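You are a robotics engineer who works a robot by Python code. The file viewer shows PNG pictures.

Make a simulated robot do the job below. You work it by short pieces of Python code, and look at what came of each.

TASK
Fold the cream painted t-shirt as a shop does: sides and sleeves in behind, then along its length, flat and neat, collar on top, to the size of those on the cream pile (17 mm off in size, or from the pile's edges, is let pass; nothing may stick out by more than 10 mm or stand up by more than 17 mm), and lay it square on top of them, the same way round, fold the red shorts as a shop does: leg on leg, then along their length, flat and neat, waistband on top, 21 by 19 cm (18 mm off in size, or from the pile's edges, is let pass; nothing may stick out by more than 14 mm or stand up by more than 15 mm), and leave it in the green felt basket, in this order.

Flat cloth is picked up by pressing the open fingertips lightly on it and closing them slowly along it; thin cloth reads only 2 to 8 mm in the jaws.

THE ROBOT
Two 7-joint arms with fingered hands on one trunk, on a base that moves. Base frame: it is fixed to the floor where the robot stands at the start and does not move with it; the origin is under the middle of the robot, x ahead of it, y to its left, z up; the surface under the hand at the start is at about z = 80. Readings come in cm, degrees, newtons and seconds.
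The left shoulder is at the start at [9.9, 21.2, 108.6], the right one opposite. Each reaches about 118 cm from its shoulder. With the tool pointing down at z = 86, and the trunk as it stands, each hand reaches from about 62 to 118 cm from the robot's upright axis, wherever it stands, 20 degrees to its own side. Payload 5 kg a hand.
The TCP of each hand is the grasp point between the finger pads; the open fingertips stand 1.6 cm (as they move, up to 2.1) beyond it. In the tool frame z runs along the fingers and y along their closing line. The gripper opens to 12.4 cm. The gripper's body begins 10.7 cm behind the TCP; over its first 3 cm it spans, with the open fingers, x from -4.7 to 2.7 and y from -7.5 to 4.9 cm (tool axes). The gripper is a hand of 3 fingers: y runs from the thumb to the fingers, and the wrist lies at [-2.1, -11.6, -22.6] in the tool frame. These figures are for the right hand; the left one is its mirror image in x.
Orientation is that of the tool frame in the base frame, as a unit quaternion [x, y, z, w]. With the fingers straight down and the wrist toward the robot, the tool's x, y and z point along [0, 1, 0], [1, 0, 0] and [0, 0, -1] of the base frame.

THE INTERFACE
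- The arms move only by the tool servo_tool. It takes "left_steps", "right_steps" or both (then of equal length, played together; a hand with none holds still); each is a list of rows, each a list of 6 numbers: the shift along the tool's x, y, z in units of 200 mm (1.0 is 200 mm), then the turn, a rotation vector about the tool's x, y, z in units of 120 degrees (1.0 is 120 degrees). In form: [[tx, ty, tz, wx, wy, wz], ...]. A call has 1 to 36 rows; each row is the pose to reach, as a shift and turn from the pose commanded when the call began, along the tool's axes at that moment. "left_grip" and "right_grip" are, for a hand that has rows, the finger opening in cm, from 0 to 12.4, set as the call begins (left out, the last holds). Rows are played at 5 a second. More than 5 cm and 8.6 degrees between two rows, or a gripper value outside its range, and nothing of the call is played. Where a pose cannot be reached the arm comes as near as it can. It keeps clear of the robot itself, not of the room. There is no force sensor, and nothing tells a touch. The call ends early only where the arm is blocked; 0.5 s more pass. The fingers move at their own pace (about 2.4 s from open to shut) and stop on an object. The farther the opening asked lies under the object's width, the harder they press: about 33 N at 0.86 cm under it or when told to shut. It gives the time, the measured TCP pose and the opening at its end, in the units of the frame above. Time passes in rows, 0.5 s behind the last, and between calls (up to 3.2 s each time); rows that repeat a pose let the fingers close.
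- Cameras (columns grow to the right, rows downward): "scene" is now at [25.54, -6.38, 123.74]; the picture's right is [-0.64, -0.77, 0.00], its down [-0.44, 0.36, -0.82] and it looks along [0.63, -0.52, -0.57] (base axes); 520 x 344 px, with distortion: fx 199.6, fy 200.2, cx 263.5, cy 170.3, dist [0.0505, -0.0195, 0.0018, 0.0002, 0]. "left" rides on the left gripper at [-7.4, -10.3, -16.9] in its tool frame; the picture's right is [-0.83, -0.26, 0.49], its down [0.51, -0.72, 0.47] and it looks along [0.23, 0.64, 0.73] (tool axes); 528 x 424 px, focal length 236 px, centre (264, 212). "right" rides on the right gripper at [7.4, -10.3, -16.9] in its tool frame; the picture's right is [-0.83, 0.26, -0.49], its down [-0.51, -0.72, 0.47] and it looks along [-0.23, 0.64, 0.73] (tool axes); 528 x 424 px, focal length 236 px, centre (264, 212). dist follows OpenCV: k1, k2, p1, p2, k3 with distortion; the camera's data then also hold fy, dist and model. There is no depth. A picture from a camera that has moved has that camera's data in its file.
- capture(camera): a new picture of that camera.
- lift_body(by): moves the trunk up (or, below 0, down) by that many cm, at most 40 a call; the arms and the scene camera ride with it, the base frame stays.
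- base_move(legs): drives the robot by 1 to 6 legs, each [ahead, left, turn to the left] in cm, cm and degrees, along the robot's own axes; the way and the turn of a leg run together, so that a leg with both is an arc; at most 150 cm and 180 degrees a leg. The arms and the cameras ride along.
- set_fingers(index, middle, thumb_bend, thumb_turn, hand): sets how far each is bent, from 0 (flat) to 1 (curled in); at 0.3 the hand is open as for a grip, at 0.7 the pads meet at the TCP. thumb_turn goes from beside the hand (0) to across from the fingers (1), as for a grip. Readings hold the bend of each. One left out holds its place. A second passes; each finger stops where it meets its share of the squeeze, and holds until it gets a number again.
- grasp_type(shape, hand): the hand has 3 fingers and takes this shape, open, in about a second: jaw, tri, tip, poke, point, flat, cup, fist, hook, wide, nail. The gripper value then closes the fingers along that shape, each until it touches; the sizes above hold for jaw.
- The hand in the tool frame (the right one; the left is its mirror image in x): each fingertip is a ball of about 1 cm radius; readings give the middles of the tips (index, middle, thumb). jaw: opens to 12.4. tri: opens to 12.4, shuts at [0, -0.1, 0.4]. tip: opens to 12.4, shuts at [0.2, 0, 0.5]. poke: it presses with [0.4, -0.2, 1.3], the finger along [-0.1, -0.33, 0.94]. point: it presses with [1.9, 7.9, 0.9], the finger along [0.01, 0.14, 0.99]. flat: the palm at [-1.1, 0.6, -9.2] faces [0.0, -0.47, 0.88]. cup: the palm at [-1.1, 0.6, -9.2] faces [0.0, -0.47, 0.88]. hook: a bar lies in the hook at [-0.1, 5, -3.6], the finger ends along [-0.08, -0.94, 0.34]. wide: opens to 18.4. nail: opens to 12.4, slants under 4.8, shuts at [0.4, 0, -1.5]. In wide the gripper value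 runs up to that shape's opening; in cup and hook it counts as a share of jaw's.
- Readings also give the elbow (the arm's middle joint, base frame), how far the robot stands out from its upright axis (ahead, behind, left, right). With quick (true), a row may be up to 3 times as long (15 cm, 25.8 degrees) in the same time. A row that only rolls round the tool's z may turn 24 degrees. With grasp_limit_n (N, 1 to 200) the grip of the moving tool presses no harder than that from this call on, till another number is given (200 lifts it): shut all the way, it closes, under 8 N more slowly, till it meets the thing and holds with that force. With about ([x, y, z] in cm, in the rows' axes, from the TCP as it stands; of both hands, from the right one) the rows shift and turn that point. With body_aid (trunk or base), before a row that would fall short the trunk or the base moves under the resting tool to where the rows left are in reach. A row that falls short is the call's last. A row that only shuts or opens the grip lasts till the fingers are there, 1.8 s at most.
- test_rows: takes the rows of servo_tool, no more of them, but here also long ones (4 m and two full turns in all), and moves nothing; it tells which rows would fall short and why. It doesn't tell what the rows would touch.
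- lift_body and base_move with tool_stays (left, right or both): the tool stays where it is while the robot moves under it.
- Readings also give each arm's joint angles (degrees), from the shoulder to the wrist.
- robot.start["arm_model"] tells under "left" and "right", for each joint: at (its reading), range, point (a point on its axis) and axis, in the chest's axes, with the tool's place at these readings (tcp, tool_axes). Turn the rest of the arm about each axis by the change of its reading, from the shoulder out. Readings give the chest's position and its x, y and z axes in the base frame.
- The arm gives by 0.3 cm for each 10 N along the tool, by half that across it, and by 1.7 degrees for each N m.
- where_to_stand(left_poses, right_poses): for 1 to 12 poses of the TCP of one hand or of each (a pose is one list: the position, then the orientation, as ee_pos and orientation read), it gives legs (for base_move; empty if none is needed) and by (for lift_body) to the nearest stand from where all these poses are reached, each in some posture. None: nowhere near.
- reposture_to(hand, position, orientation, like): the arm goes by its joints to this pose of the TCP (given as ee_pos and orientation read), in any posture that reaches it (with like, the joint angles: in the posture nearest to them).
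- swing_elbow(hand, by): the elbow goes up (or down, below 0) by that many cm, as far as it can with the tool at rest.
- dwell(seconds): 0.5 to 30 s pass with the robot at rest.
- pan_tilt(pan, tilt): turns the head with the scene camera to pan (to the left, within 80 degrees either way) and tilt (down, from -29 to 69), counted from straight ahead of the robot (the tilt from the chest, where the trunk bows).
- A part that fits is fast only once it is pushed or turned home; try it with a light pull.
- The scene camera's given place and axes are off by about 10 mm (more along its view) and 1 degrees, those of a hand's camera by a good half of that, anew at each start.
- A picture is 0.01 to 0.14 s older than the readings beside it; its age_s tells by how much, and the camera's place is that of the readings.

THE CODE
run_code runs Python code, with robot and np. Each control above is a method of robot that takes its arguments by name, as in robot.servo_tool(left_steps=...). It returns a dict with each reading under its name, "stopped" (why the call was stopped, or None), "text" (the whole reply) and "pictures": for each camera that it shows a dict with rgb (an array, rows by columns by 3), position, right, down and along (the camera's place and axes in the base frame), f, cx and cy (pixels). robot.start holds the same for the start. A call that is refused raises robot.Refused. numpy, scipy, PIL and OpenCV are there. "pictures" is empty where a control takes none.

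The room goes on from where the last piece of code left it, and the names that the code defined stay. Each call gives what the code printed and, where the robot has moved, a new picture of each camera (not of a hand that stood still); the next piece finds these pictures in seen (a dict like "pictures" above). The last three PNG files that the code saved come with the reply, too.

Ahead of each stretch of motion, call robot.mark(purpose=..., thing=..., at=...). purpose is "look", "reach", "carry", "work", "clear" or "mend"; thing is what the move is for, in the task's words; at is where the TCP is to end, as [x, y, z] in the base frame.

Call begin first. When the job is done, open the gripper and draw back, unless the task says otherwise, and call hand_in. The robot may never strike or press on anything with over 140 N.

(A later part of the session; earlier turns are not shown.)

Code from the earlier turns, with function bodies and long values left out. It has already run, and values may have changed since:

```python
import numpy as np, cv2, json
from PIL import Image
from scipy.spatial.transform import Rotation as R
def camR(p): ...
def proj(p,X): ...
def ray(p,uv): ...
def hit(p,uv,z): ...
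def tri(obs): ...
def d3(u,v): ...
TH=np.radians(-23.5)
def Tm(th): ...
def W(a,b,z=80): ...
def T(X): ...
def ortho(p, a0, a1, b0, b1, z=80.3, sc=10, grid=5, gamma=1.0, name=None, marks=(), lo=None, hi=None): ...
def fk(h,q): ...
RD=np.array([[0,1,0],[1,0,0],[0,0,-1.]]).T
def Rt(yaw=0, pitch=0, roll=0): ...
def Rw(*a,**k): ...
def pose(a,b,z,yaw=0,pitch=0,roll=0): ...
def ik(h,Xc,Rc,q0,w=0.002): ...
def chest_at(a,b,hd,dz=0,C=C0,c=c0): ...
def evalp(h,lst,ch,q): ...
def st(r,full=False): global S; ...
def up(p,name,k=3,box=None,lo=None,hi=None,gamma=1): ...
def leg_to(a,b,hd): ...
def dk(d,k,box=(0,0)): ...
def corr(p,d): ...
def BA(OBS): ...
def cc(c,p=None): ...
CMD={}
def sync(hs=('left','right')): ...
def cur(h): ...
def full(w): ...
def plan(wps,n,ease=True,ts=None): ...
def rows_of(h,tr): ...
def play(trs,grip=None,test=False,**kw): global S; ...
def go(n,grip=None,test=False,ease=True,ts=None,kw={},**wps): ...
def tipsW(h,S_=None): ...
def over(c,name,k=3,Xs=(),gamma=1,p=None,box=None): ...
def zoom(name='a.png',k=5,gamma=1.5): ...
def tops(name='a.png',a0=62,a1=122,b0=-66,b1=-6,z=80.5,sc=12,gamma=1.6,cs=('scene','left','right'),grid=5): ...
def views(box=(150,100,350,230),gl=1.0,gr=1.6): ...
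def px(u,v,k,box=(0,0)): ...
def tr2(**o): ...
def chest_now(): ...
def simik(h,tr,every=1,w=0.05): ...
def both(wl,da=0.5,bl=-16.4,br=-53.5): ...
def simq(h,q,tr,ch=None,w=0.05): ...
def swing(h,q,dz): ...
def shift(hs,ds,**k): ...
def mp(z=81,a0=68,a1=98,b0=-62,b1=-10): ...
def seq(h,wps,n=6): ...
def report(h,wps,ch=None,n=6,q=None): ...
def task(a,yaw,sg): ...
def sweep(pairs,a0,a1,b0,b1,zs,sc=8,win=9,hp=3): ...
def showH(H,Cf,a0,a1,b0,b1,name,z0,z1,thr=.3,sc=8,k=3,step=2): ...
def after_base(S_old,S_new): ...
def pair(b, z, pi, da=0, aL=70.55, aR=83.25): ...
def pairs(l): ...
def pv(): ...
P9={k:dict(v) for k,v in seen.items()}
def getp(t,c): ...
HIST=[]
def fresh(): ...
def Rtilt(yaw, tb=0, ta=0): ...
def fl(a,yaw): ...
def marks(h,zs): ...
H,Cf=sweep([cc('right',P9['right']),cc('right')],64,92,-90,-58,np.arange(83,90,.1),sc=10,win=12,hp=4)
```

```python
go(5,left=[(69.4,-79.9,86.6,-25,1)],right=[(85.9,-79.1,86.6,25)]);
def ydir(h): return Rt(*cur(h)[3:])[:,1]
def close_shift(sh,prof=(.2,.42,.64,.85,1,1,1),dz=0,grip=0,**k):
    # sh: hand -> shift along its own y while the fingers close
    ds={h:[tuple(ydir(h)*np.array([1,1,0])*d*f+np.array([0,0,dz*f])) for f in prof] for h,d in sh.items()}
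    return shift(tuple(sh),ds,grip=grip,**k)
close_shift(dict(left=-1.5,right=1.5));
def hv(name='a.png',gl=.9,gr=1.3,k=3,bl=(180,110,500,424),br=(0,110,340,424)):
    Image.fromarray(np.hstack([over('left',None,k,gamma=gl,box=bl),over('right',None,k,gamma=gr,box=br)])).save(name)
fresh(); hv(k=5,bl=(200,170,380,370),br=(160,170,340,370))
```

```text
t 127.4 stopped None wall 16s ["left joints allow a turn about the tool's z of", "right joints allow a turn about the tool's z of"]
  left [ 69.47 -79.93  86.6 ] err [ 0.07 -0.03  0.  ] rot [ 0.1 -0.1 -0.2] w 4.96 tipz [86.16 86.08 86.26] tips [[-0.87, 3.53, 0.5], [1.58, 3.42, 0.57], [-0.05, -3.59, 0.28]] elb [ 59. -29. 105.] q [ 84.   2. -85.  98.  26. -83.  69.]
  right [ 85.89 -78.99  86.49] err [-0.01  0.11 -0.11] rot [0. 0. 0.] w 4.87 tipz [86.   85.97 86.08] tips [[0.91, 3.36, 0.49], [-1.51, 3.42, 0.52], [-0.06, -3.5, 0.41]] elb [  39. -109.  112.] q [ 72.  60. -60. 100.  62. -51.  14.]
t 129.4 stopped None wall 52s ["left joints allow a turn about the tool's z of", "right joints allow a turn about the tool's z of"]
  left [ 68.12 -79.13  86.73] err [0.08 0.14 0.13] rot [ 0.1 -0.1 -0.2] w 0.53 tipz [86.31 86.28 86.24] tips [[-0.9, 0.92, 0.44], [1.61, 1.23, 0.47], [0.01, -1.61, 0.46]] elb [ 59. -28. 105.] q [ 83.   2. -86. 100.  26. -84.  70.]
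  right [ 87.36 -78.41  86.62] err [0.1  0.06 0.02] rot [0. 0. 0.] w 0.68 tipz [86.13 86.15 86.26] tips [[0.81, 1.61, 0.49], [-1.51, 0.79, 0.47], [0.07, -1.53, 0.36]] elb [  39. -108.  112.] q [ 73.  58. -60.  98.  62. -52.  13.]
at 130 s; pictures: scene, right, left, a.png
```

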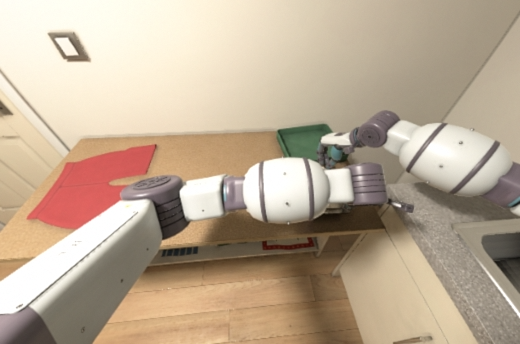

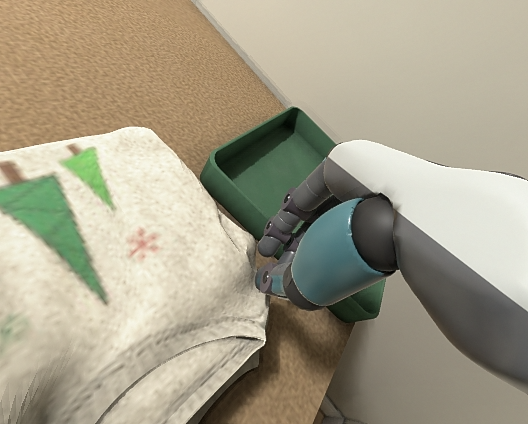

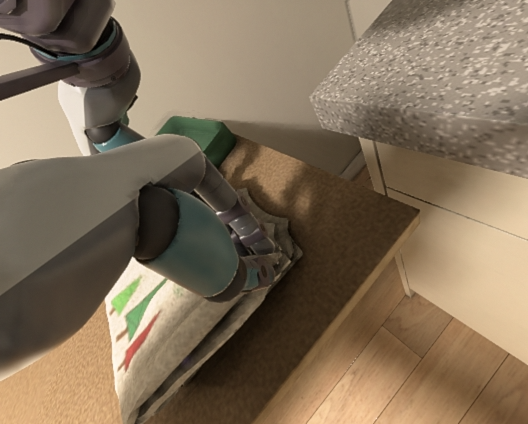

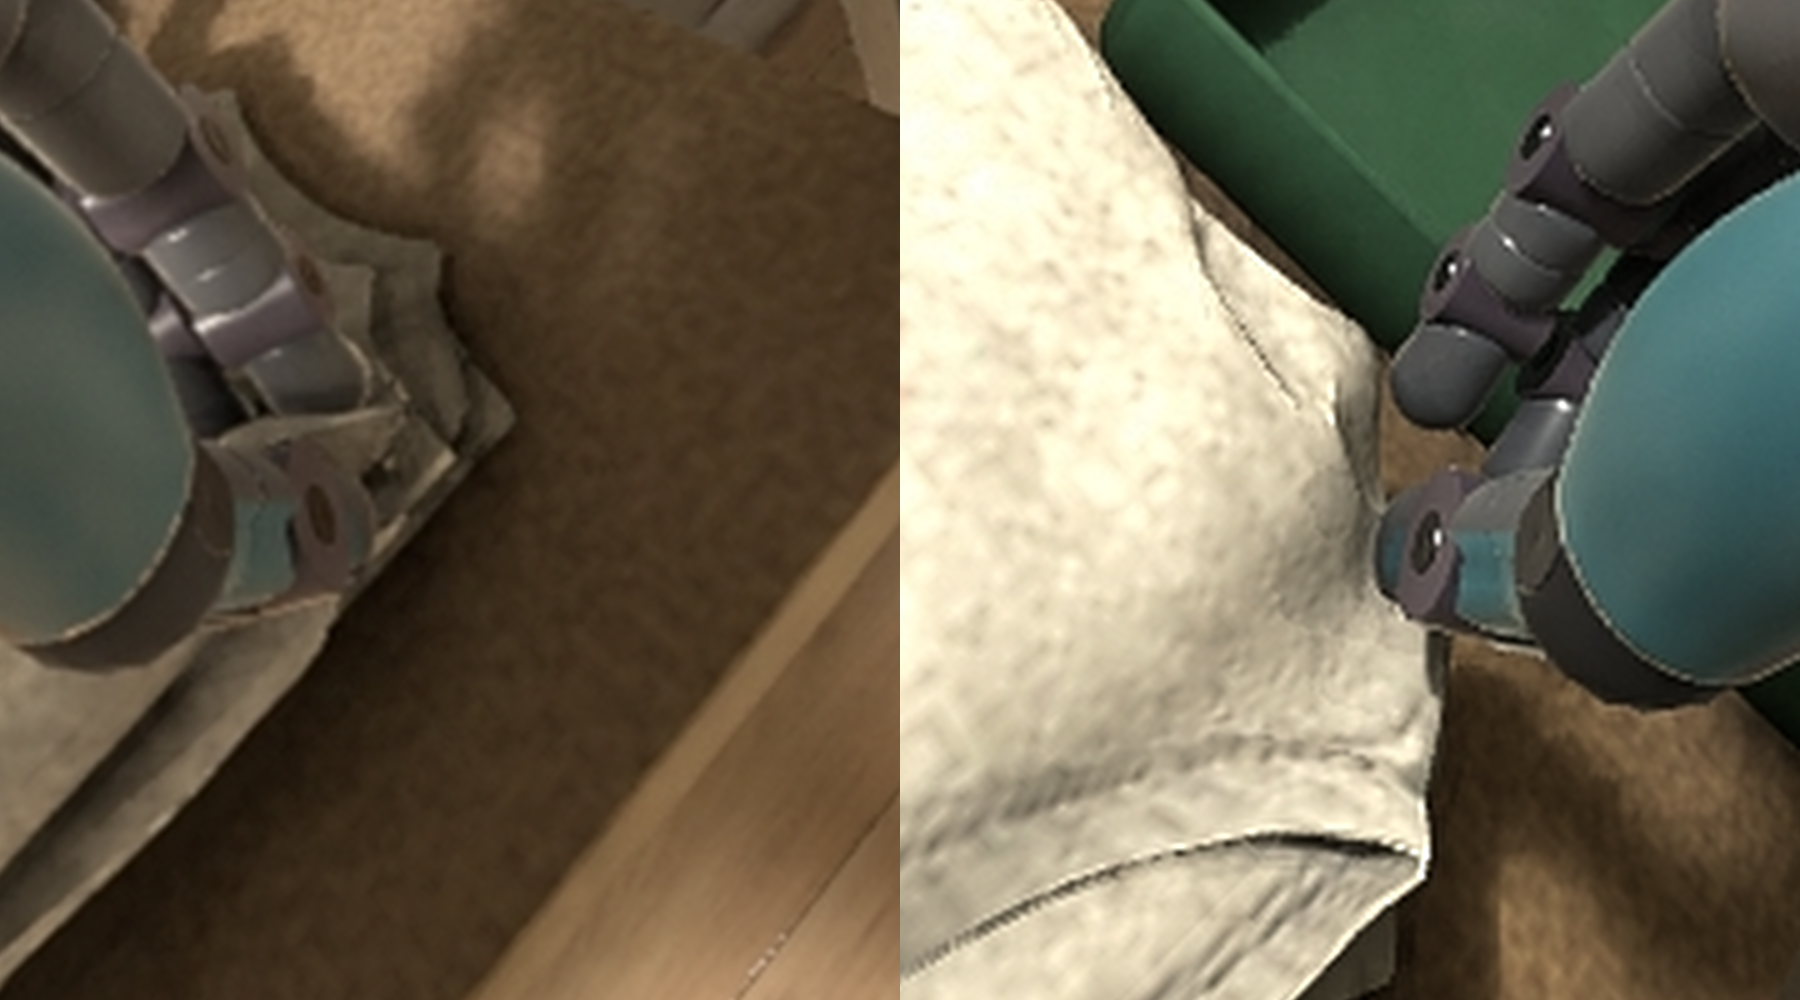

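```python
fresh()
print(cur('left'),cur('right'))
print({k:S[k] for k in S if k not in ('pictures','text')})
from PIL import Image
for k in ['scene','left','right']:
    Image.fromarray(seen[k]['rgb']).resize((seen[k]['rgb'].shape[1]*2,seen[k]['rgb'].shape[0]*2),Image.LANCZOS).save(f'/tmp/v_{k}.png')
import inspect
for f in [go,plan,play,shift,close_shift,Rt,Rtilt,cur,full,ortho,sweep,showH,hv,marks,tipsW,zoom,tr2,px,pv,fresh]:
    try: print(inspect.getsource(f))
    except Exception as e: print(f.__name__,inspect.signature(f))
```

```text
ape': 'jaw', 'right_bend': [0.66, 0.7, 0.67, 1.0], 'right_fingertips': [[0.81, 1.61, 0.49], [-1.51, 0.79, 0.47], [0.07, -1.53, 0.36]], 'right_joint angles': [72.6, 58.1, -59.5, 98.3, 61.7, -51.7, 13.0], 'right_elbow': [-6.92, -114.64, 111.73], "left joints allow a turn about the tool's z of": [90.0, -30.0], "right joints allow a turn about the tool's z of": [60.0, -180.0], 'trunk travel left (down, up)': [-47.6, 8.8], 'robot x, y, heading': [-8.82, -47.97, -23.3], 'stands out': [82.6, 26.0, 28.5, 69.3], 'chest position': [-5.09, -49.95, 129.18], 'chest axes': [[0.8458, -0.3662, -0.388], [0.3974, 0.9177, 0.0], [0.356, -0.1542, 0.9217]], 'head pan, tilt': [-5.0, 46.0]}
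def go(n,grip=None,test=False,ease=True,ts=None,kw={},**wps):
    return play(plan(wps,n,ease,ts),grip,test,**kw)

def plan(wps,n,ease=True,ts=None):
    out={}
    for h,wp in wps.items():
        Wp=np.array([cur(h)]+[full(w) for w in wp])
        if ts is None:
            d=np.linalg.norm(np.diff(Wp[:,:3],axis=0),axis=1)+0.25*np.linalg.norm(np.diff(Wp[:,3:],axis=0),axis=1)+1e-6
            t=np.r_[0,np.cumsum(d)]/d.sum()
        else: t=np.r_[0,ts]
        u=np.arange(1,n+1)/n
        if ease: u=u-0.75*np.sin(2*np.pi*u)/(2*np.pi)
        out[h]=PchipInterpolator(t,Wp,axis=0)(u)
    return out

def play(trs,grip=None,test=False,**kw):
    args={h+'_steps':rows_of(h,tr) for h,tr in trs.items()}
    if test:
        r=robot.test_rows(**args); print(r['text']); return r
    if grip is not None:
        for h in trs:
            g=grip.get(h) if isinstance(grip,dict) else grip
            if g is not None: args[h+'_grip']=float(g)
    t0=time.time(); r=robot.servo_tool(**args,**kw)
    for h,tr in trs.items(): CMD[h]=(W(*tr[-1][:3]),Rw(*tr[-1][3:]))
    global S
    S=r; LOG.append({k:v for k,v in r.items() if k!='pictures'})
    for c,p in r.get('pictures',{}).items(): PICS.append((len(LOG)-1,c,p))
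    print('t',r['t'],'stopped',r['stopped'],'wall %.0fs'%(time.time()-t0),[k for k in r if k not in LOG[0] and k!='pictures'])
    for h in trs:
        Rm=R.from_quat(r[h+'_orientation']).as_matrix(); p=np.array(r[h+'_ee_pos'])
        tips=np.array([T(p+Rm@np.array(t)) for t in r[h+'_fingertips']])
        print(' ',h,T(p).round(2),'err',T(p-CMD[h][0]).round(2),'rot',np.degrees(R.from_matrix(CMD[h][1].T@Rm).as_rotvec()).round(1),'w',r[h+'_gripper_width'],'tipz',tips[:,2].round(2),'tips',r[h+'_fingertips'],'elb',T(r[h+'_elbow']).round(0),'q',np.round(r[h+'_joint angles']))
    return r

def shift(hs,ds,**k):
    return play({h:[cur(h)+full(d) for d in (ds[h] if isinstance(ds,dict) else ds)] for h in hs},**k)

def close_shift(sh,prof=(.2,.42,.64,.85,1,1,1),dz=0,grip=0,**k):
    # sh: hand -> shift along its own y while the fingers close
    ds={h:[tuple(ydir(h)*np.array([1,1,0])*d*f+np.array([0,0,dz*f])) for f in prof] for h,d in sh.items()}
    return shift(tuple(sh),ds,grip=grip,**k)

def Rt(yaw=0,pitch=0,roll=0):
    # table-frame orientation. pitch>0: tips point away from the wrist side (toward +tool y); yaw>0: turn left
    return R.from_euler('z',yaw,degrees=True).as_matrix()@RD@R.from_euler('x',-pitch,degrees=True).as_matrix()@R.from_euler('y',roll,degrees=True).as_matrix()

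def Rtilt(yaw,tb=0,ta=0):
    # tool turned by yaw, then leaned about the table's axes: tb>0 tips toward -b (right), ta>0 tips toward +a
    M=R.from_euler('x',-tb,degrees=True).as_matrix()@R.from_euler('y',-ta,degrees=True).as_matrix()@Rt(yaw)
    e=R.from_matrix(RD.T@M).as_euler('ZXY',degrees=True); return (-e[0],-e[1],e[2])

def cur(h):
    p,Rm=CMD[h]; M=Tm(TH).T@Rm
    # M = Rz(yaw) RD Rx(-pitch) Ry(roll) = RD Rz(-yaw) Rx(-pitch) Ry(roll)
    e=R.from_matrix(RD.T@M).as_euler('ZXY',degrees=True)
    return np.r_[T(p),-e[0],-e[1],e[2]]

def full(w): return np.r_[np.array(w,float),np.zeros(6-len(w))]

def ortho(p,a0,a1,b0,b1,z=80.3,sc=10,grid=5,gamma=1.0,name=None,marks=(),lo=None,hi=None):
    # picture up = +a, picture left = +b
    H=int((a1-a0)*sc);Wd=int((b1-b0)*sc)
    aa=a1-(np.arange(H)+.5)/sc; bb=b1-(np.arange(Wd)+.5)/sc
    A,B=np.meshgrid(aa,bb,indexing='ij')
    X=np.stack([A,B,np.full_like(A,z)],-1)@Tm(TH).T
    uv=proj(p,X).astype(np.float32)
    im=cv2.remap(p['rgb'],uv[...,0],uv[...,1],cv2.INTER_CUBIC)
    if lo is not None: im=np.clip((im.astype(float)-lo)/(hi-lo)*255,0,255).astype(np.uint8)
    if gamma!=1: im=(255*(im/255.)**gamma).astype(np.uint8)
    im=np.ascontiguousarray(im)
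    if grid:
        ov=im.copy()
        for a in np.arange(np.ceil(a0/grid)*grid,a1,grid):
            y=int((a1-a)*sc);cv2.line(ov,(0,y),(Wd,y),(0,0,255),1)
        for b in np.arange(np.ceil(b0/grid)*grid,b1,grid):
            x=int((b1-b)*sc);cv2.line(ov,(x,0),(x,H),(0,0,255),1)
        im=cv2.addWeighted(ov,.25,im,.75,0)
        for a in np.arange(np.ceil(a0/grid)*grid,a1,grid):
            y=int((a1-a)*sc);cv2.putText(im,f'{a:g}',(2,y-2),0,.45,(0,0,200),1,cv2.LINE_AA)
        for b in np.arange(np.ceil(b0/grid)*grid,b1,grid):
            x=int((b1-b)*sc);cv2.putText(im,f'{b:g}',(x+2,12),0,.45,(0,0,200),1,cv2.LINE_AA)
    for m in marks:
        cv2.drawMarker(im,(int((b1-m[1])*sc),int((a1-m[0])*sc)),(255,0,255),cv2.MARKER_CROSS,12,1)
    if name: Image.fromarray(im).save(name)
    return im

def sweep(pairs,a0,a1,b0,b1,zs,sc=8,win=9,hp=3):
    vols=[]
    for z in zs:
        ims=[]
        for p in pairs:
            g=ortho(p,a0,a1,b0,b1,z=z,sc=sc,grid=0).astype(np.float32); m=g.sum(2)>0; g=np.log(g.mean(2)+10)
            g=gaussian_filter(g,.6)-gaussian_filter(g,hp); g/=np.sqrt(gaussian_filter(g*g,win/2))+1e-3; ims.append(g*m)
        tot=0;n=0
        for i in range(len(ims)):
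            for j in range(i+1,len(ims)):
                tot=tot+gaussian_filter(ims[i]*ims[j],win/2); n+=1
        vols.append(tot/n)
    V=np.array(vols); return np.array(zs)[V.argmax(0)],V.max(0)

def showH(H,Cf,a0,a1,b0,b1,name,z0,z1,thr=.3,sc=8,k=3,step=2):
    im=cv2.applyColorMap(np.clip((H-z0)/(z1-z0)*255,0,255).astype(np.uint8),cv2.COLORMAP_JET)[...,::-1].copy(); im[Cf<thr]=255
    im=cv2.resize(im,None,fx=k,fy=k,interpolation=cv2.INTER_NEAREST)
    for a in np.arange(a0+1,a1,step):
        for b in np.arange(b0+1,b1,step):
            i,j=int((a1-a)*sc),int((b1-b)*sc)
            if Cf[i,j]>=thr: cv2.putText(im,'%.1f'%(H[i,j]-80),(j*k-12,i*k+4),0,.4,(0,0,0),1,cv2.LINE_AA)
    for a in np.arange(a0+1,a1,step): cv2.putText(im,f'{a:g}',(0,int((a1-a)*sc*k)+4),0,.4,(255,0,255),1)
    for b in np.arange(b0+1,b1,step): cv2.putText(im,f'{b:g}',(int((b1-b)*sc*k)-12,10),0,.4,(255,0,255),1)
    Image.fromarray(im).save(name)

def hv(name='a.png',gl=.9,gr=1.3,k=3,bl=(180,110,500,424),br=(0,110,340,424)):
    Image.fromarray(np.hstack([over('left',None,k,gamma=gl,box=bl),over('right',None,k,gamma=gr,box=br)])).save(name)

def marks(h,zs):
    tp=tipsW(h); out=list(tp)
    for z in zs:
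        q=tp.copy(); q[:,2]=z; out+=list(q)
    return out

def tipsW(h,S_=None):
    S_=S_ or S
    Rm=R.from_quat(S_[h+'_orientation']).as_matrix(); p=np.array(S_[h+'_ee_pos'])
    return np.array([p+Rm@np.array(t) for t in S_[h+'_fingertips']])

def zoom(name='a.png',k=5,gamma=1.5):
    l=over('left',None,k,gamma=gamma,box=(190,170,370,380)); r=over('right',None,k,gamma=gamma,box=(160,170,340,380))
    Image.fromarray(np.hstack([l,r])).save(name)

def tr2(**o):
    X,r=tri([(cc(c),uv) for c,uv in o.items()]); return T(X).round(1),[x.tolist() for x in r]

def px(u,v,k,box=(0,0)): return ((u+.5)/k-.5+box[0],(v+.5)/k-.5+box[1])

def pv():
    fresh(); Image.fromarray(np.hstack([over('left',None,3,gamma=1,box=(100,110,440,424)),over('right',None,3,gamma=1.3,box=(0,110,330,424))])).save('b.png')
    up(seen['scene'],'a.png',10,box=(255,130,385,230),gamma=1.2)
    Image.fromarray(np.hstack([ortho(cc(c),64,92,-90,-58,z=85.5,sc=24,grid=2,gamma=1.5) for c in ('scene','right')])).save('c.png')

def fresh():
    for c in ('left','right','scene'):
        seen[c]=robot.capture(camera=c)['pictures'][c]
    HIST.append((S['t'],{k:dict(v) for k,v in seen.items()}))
at 132 s; pictures: v_scene.png, v_left.png, v_right.png
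```

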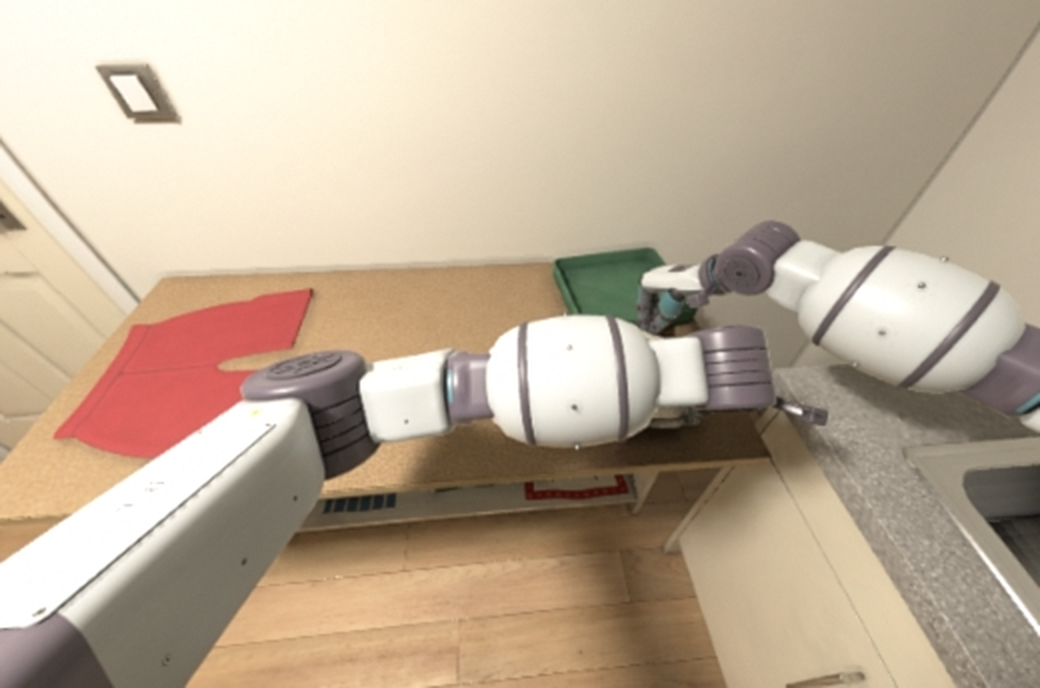

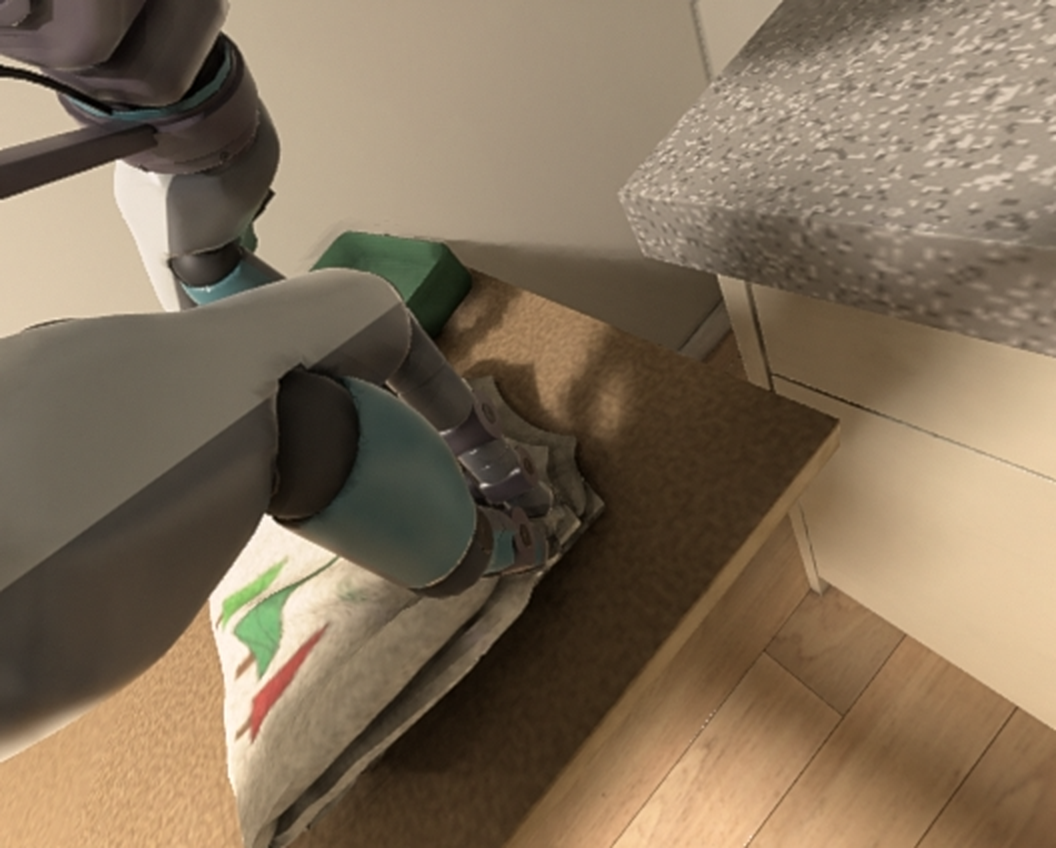

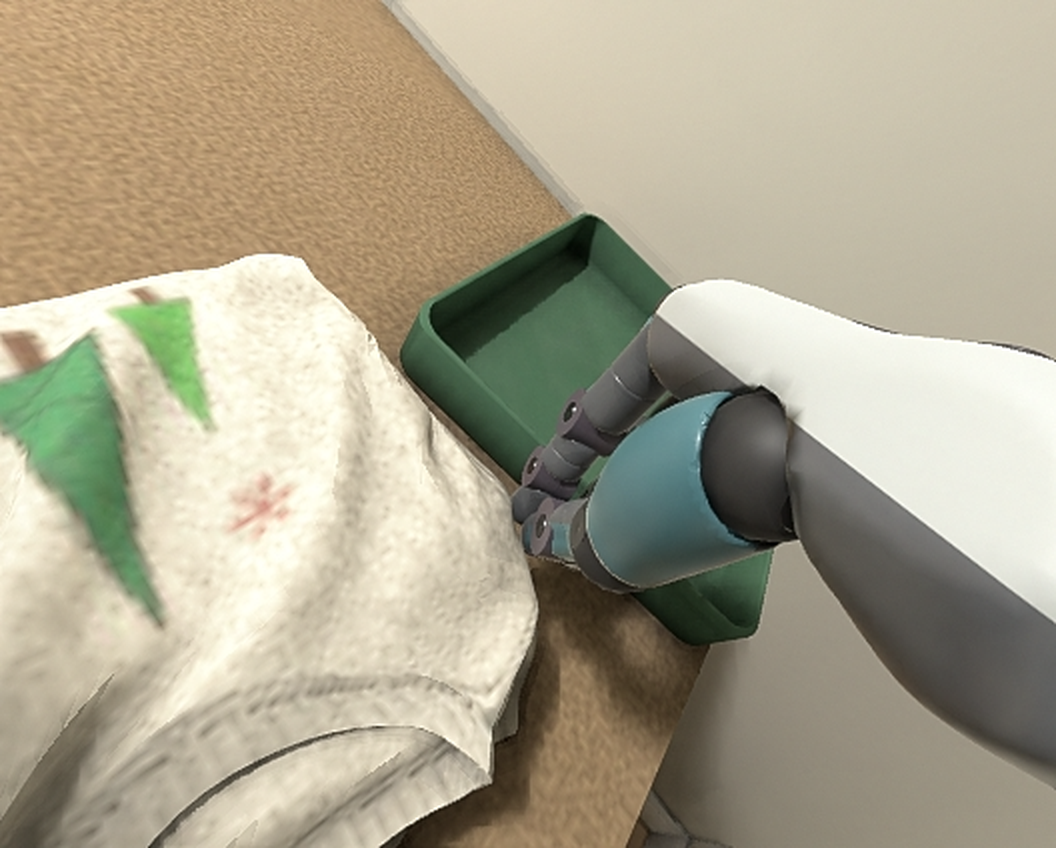

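```python
r=robot.capture(camera='right')
for h in ('left','right'):
    print(h,cur(h).round(2),r[h+'_gripper_width'],r[h+'_fingertips'],r[h+'_bend'],T(np.array(r[h+'_ee_pos'])).round(2),r[h+'_joint angles'])
    print(np.array([T(x) for x in tipsW(h,r)]).round(2))
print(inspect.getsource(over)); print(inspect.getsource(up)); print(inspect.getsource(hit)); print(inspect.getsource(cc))
zoom('a.png',5,gamma=1.0)
print([ (i,round(t,1)) for i,(t,_) in enumerate(HIST)])
```

```text
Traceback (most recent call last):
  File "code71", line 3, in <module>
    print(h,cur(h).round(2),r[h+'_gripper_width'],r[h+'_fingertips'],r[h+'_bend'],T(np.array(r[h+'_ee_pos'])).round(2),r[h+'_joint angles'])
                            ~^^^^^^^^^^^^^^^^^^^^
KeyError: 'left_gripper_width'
at 134 s; pictures: none, as the robot has not moved
```

```python
print(r.keys()); print(r['text'][:1500])
for h in ('left','right'):
    print(h,cur(h).round(2),S[h+'_gripper_width'],S[h+'_fingertips'],S[h+'_bend'],T(np.array(S[h+'_ee_pos'])).round(2),S[h+'_joint angles'])
    print(np.array([T(x) for x in tipsW(h)]).round(2))
fresh()
zoom('a.png',5,gamma=1.0)
print([ (i,round(t,1)) for i,(t,_) in enumerate(HIST)])
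```

```text
dict_keys(['stopped', 'text', 'taken', 'pictures'])
taken
left [ 68.04 -79.27  86.6  -25.     1.     0.  ] 0.53 [[-0.9, 0.92, 0.44], [1.61, 1.23, 0.47], [0.01, -1.61, 0.46]] [0.7, 0.68, 0.67, 1.0] [ 68.12 -79.13  86.73] [83.4, 2.4, -86.1, 100.3, 25.7, -83.8, 69.9]
[[ 68.59 -80.34  86.31]
 [ 69.92 -78.19  86.28]
 [ 66.67 -78.45  86.24]]
right [ 87.26 -78.47  86.6   25.    -0.     0.  ] 0.68 [[0.81, 1.61, 0.49], [-1.51, 0.79, 0.47], [0.07, -1.53, 0.36]] [0.66, 0.7, 0.67, 1.0] [ 87.36 -78.41  86.62] [72.6, 58.1, -59.5, 98.3, 61.7, -51.7, 13.0]
[[ 88.48 -76.99  86.13]
 [ 88.71 -79.44  86.15]
 [ 85.94 -78.99  86.26]]
[(0, 125.9), (1, 129.4), (2, 129.4), (3, 129.4)]
at 136 s; pictures: a.png
```

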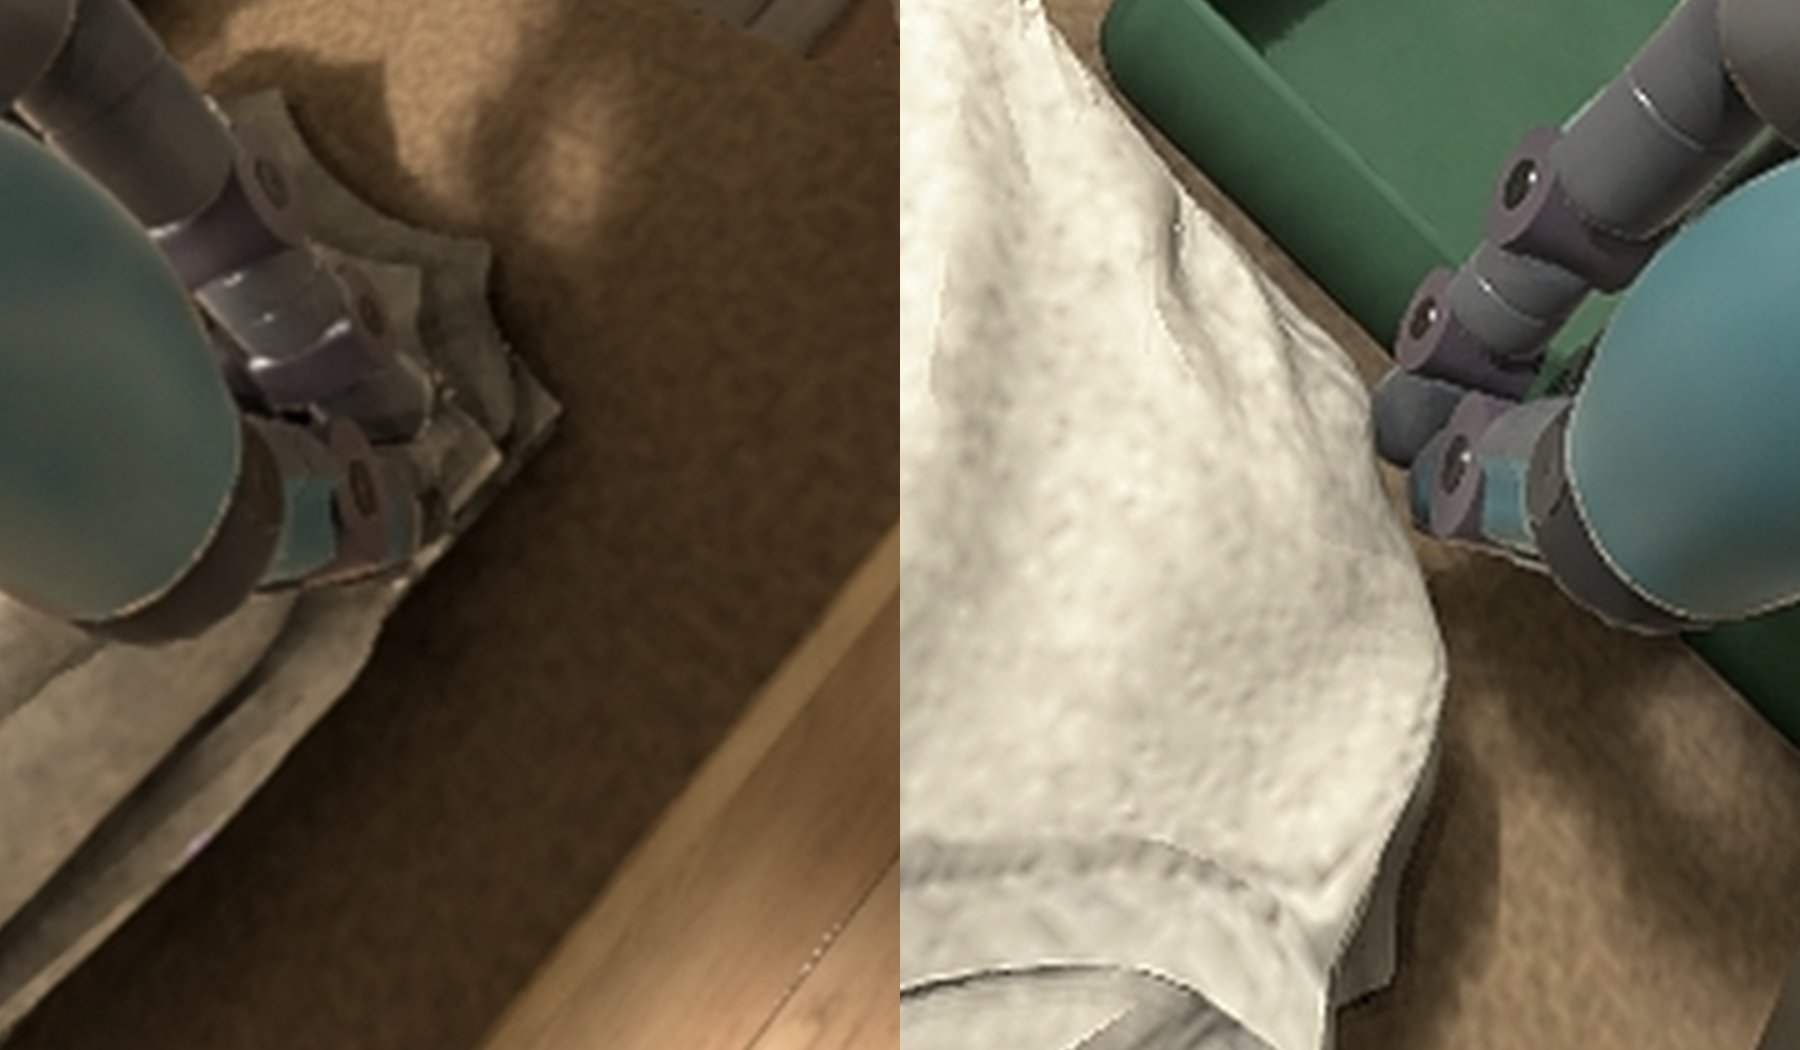

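```python
p0=cc('right',HIST[0][1]['right']); p1=cc('right')
print(T(np.array(p0['position'])),T(np.array(p1['position'])))
Image.fromarray(np.hstack([ortho(p,68,94,-90,-58,z=86.8,sc=28,grid=2,gamma=1.8) for p in (p0,p1)])).save('a.png')
Image.fromarray(np.hstack([over('right',None,3,gamma=1.6,p=HIST[0][1]['right'],box=(0,100,330,424)),over('right',None,3,gamma=1.6,box=(0,100,330,424))])).save('b.png')
Image.fromarray(np.hstack([over('left',None,3,gamma=.8,p=HIST[0][1]['left'],box=(80,130,380,424)),over('left',None,3,gamma=.8,box=(80,130,380,424))])).save('c.png')
```

```text
[ 73.28781771 -76.63021178 107.91632697] [ 74.52298416 -75.80988948 103.74672527]
at 136 s; pictures: a.png, b.png, c.png
```

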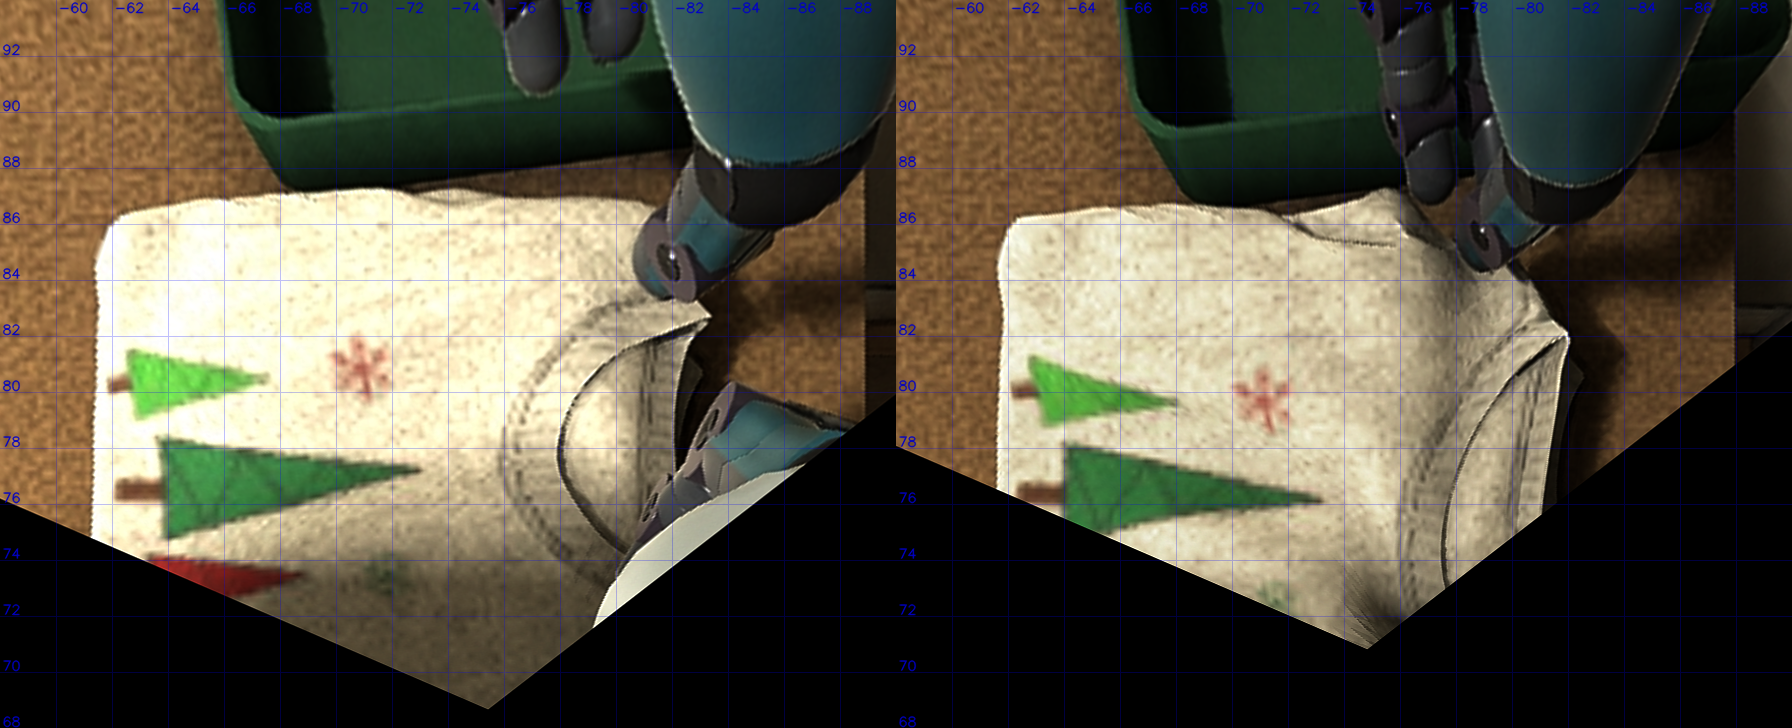

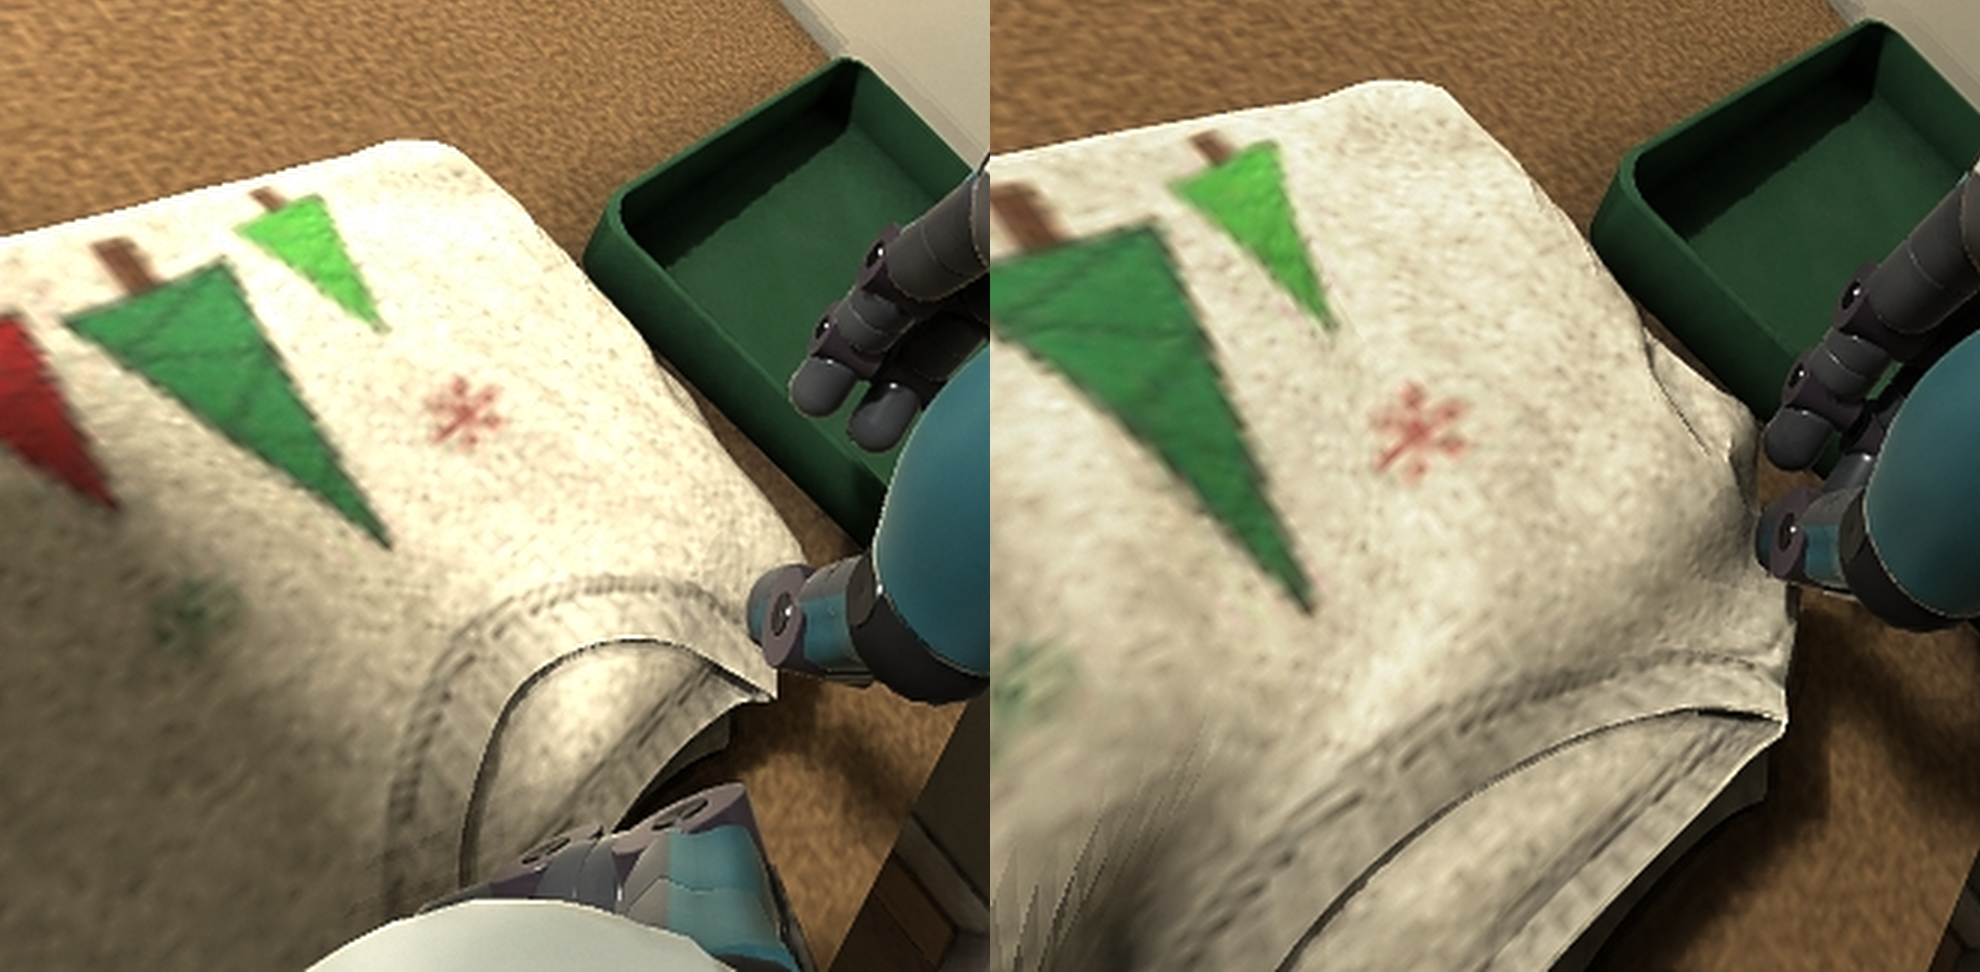

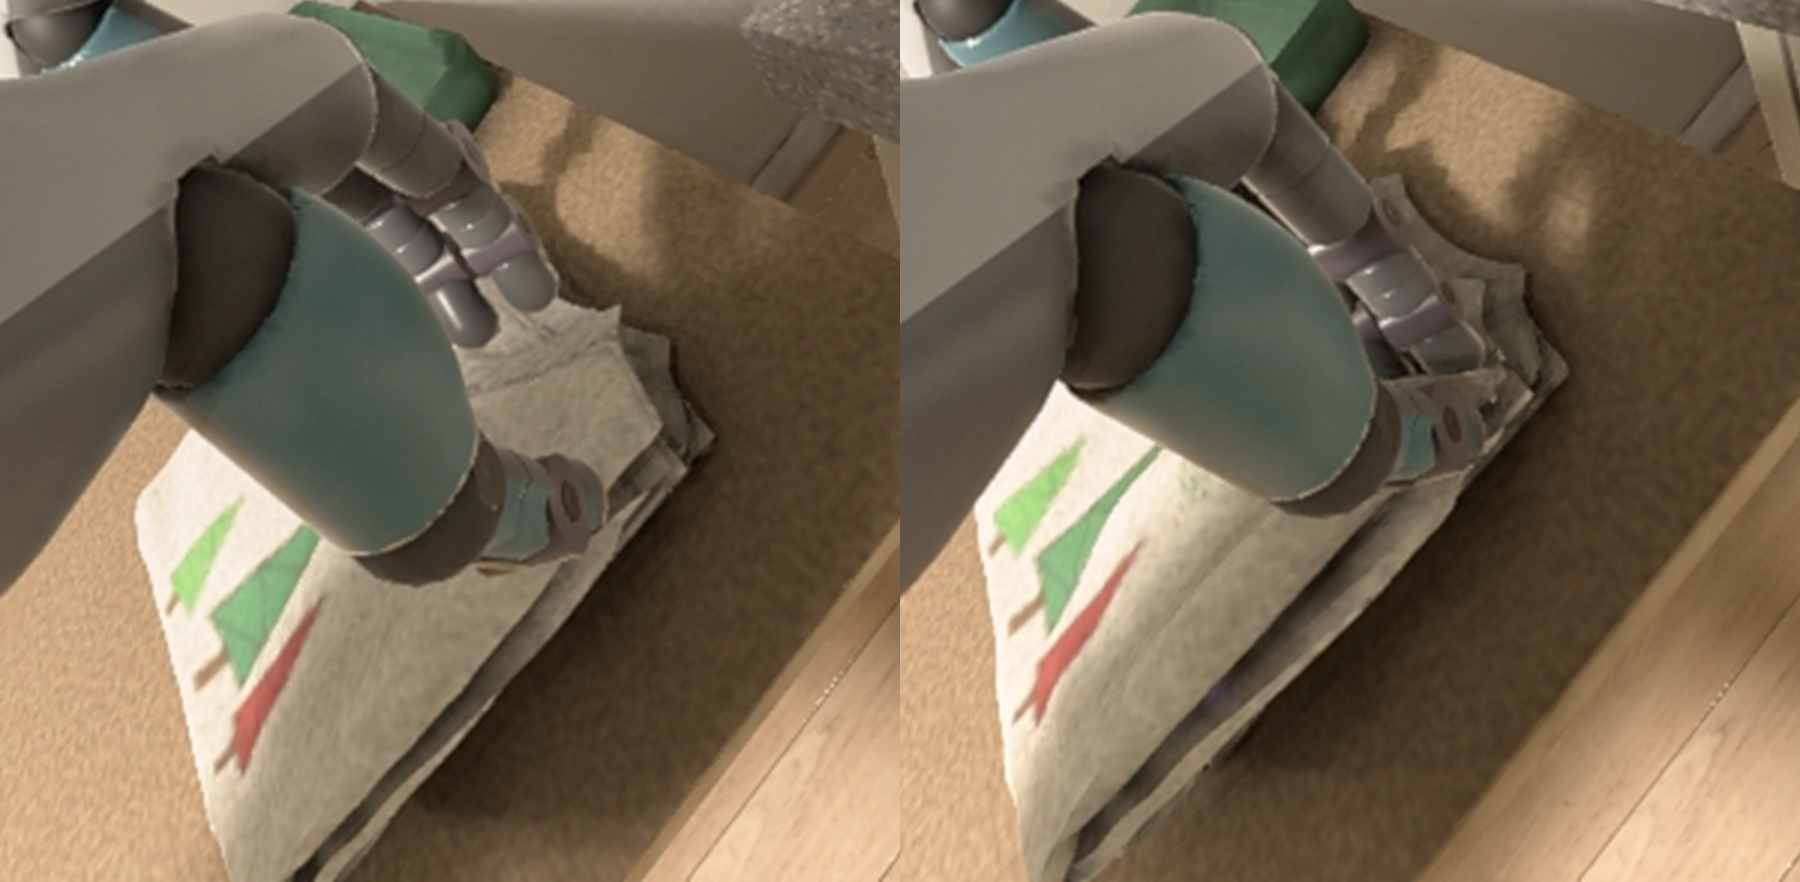

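```python
fresh()
p0=cc('right',HIST[0][1]['right']); p1=cc('right')
Image.fromarray(np.hstack([ortho(p,68,94,-90,-58,z=86.8,sc=28,grid=2,gamma=1.8) for p in (p0,p1)])).save('a.png')
Image.fromarray(np.hstack([over('right',None,3,gamma=1.6,p=HIST[0][1]['right'],box=(0,100,330,424)),over('right',None,3,gamma=1.6,box=(0,100,330,424))])).save('b.png')
Image.fromarray(np.hstack([over('left',None,8,gamma=.55,p=HIST[1][1]['left'],box=(210,200,320,320)),over('left',None,8,gamma=.55,box=(210,200,320,320))])).save('c.png')
```

```text
at 138 s; pictures: a.png, b.png, c.png
```

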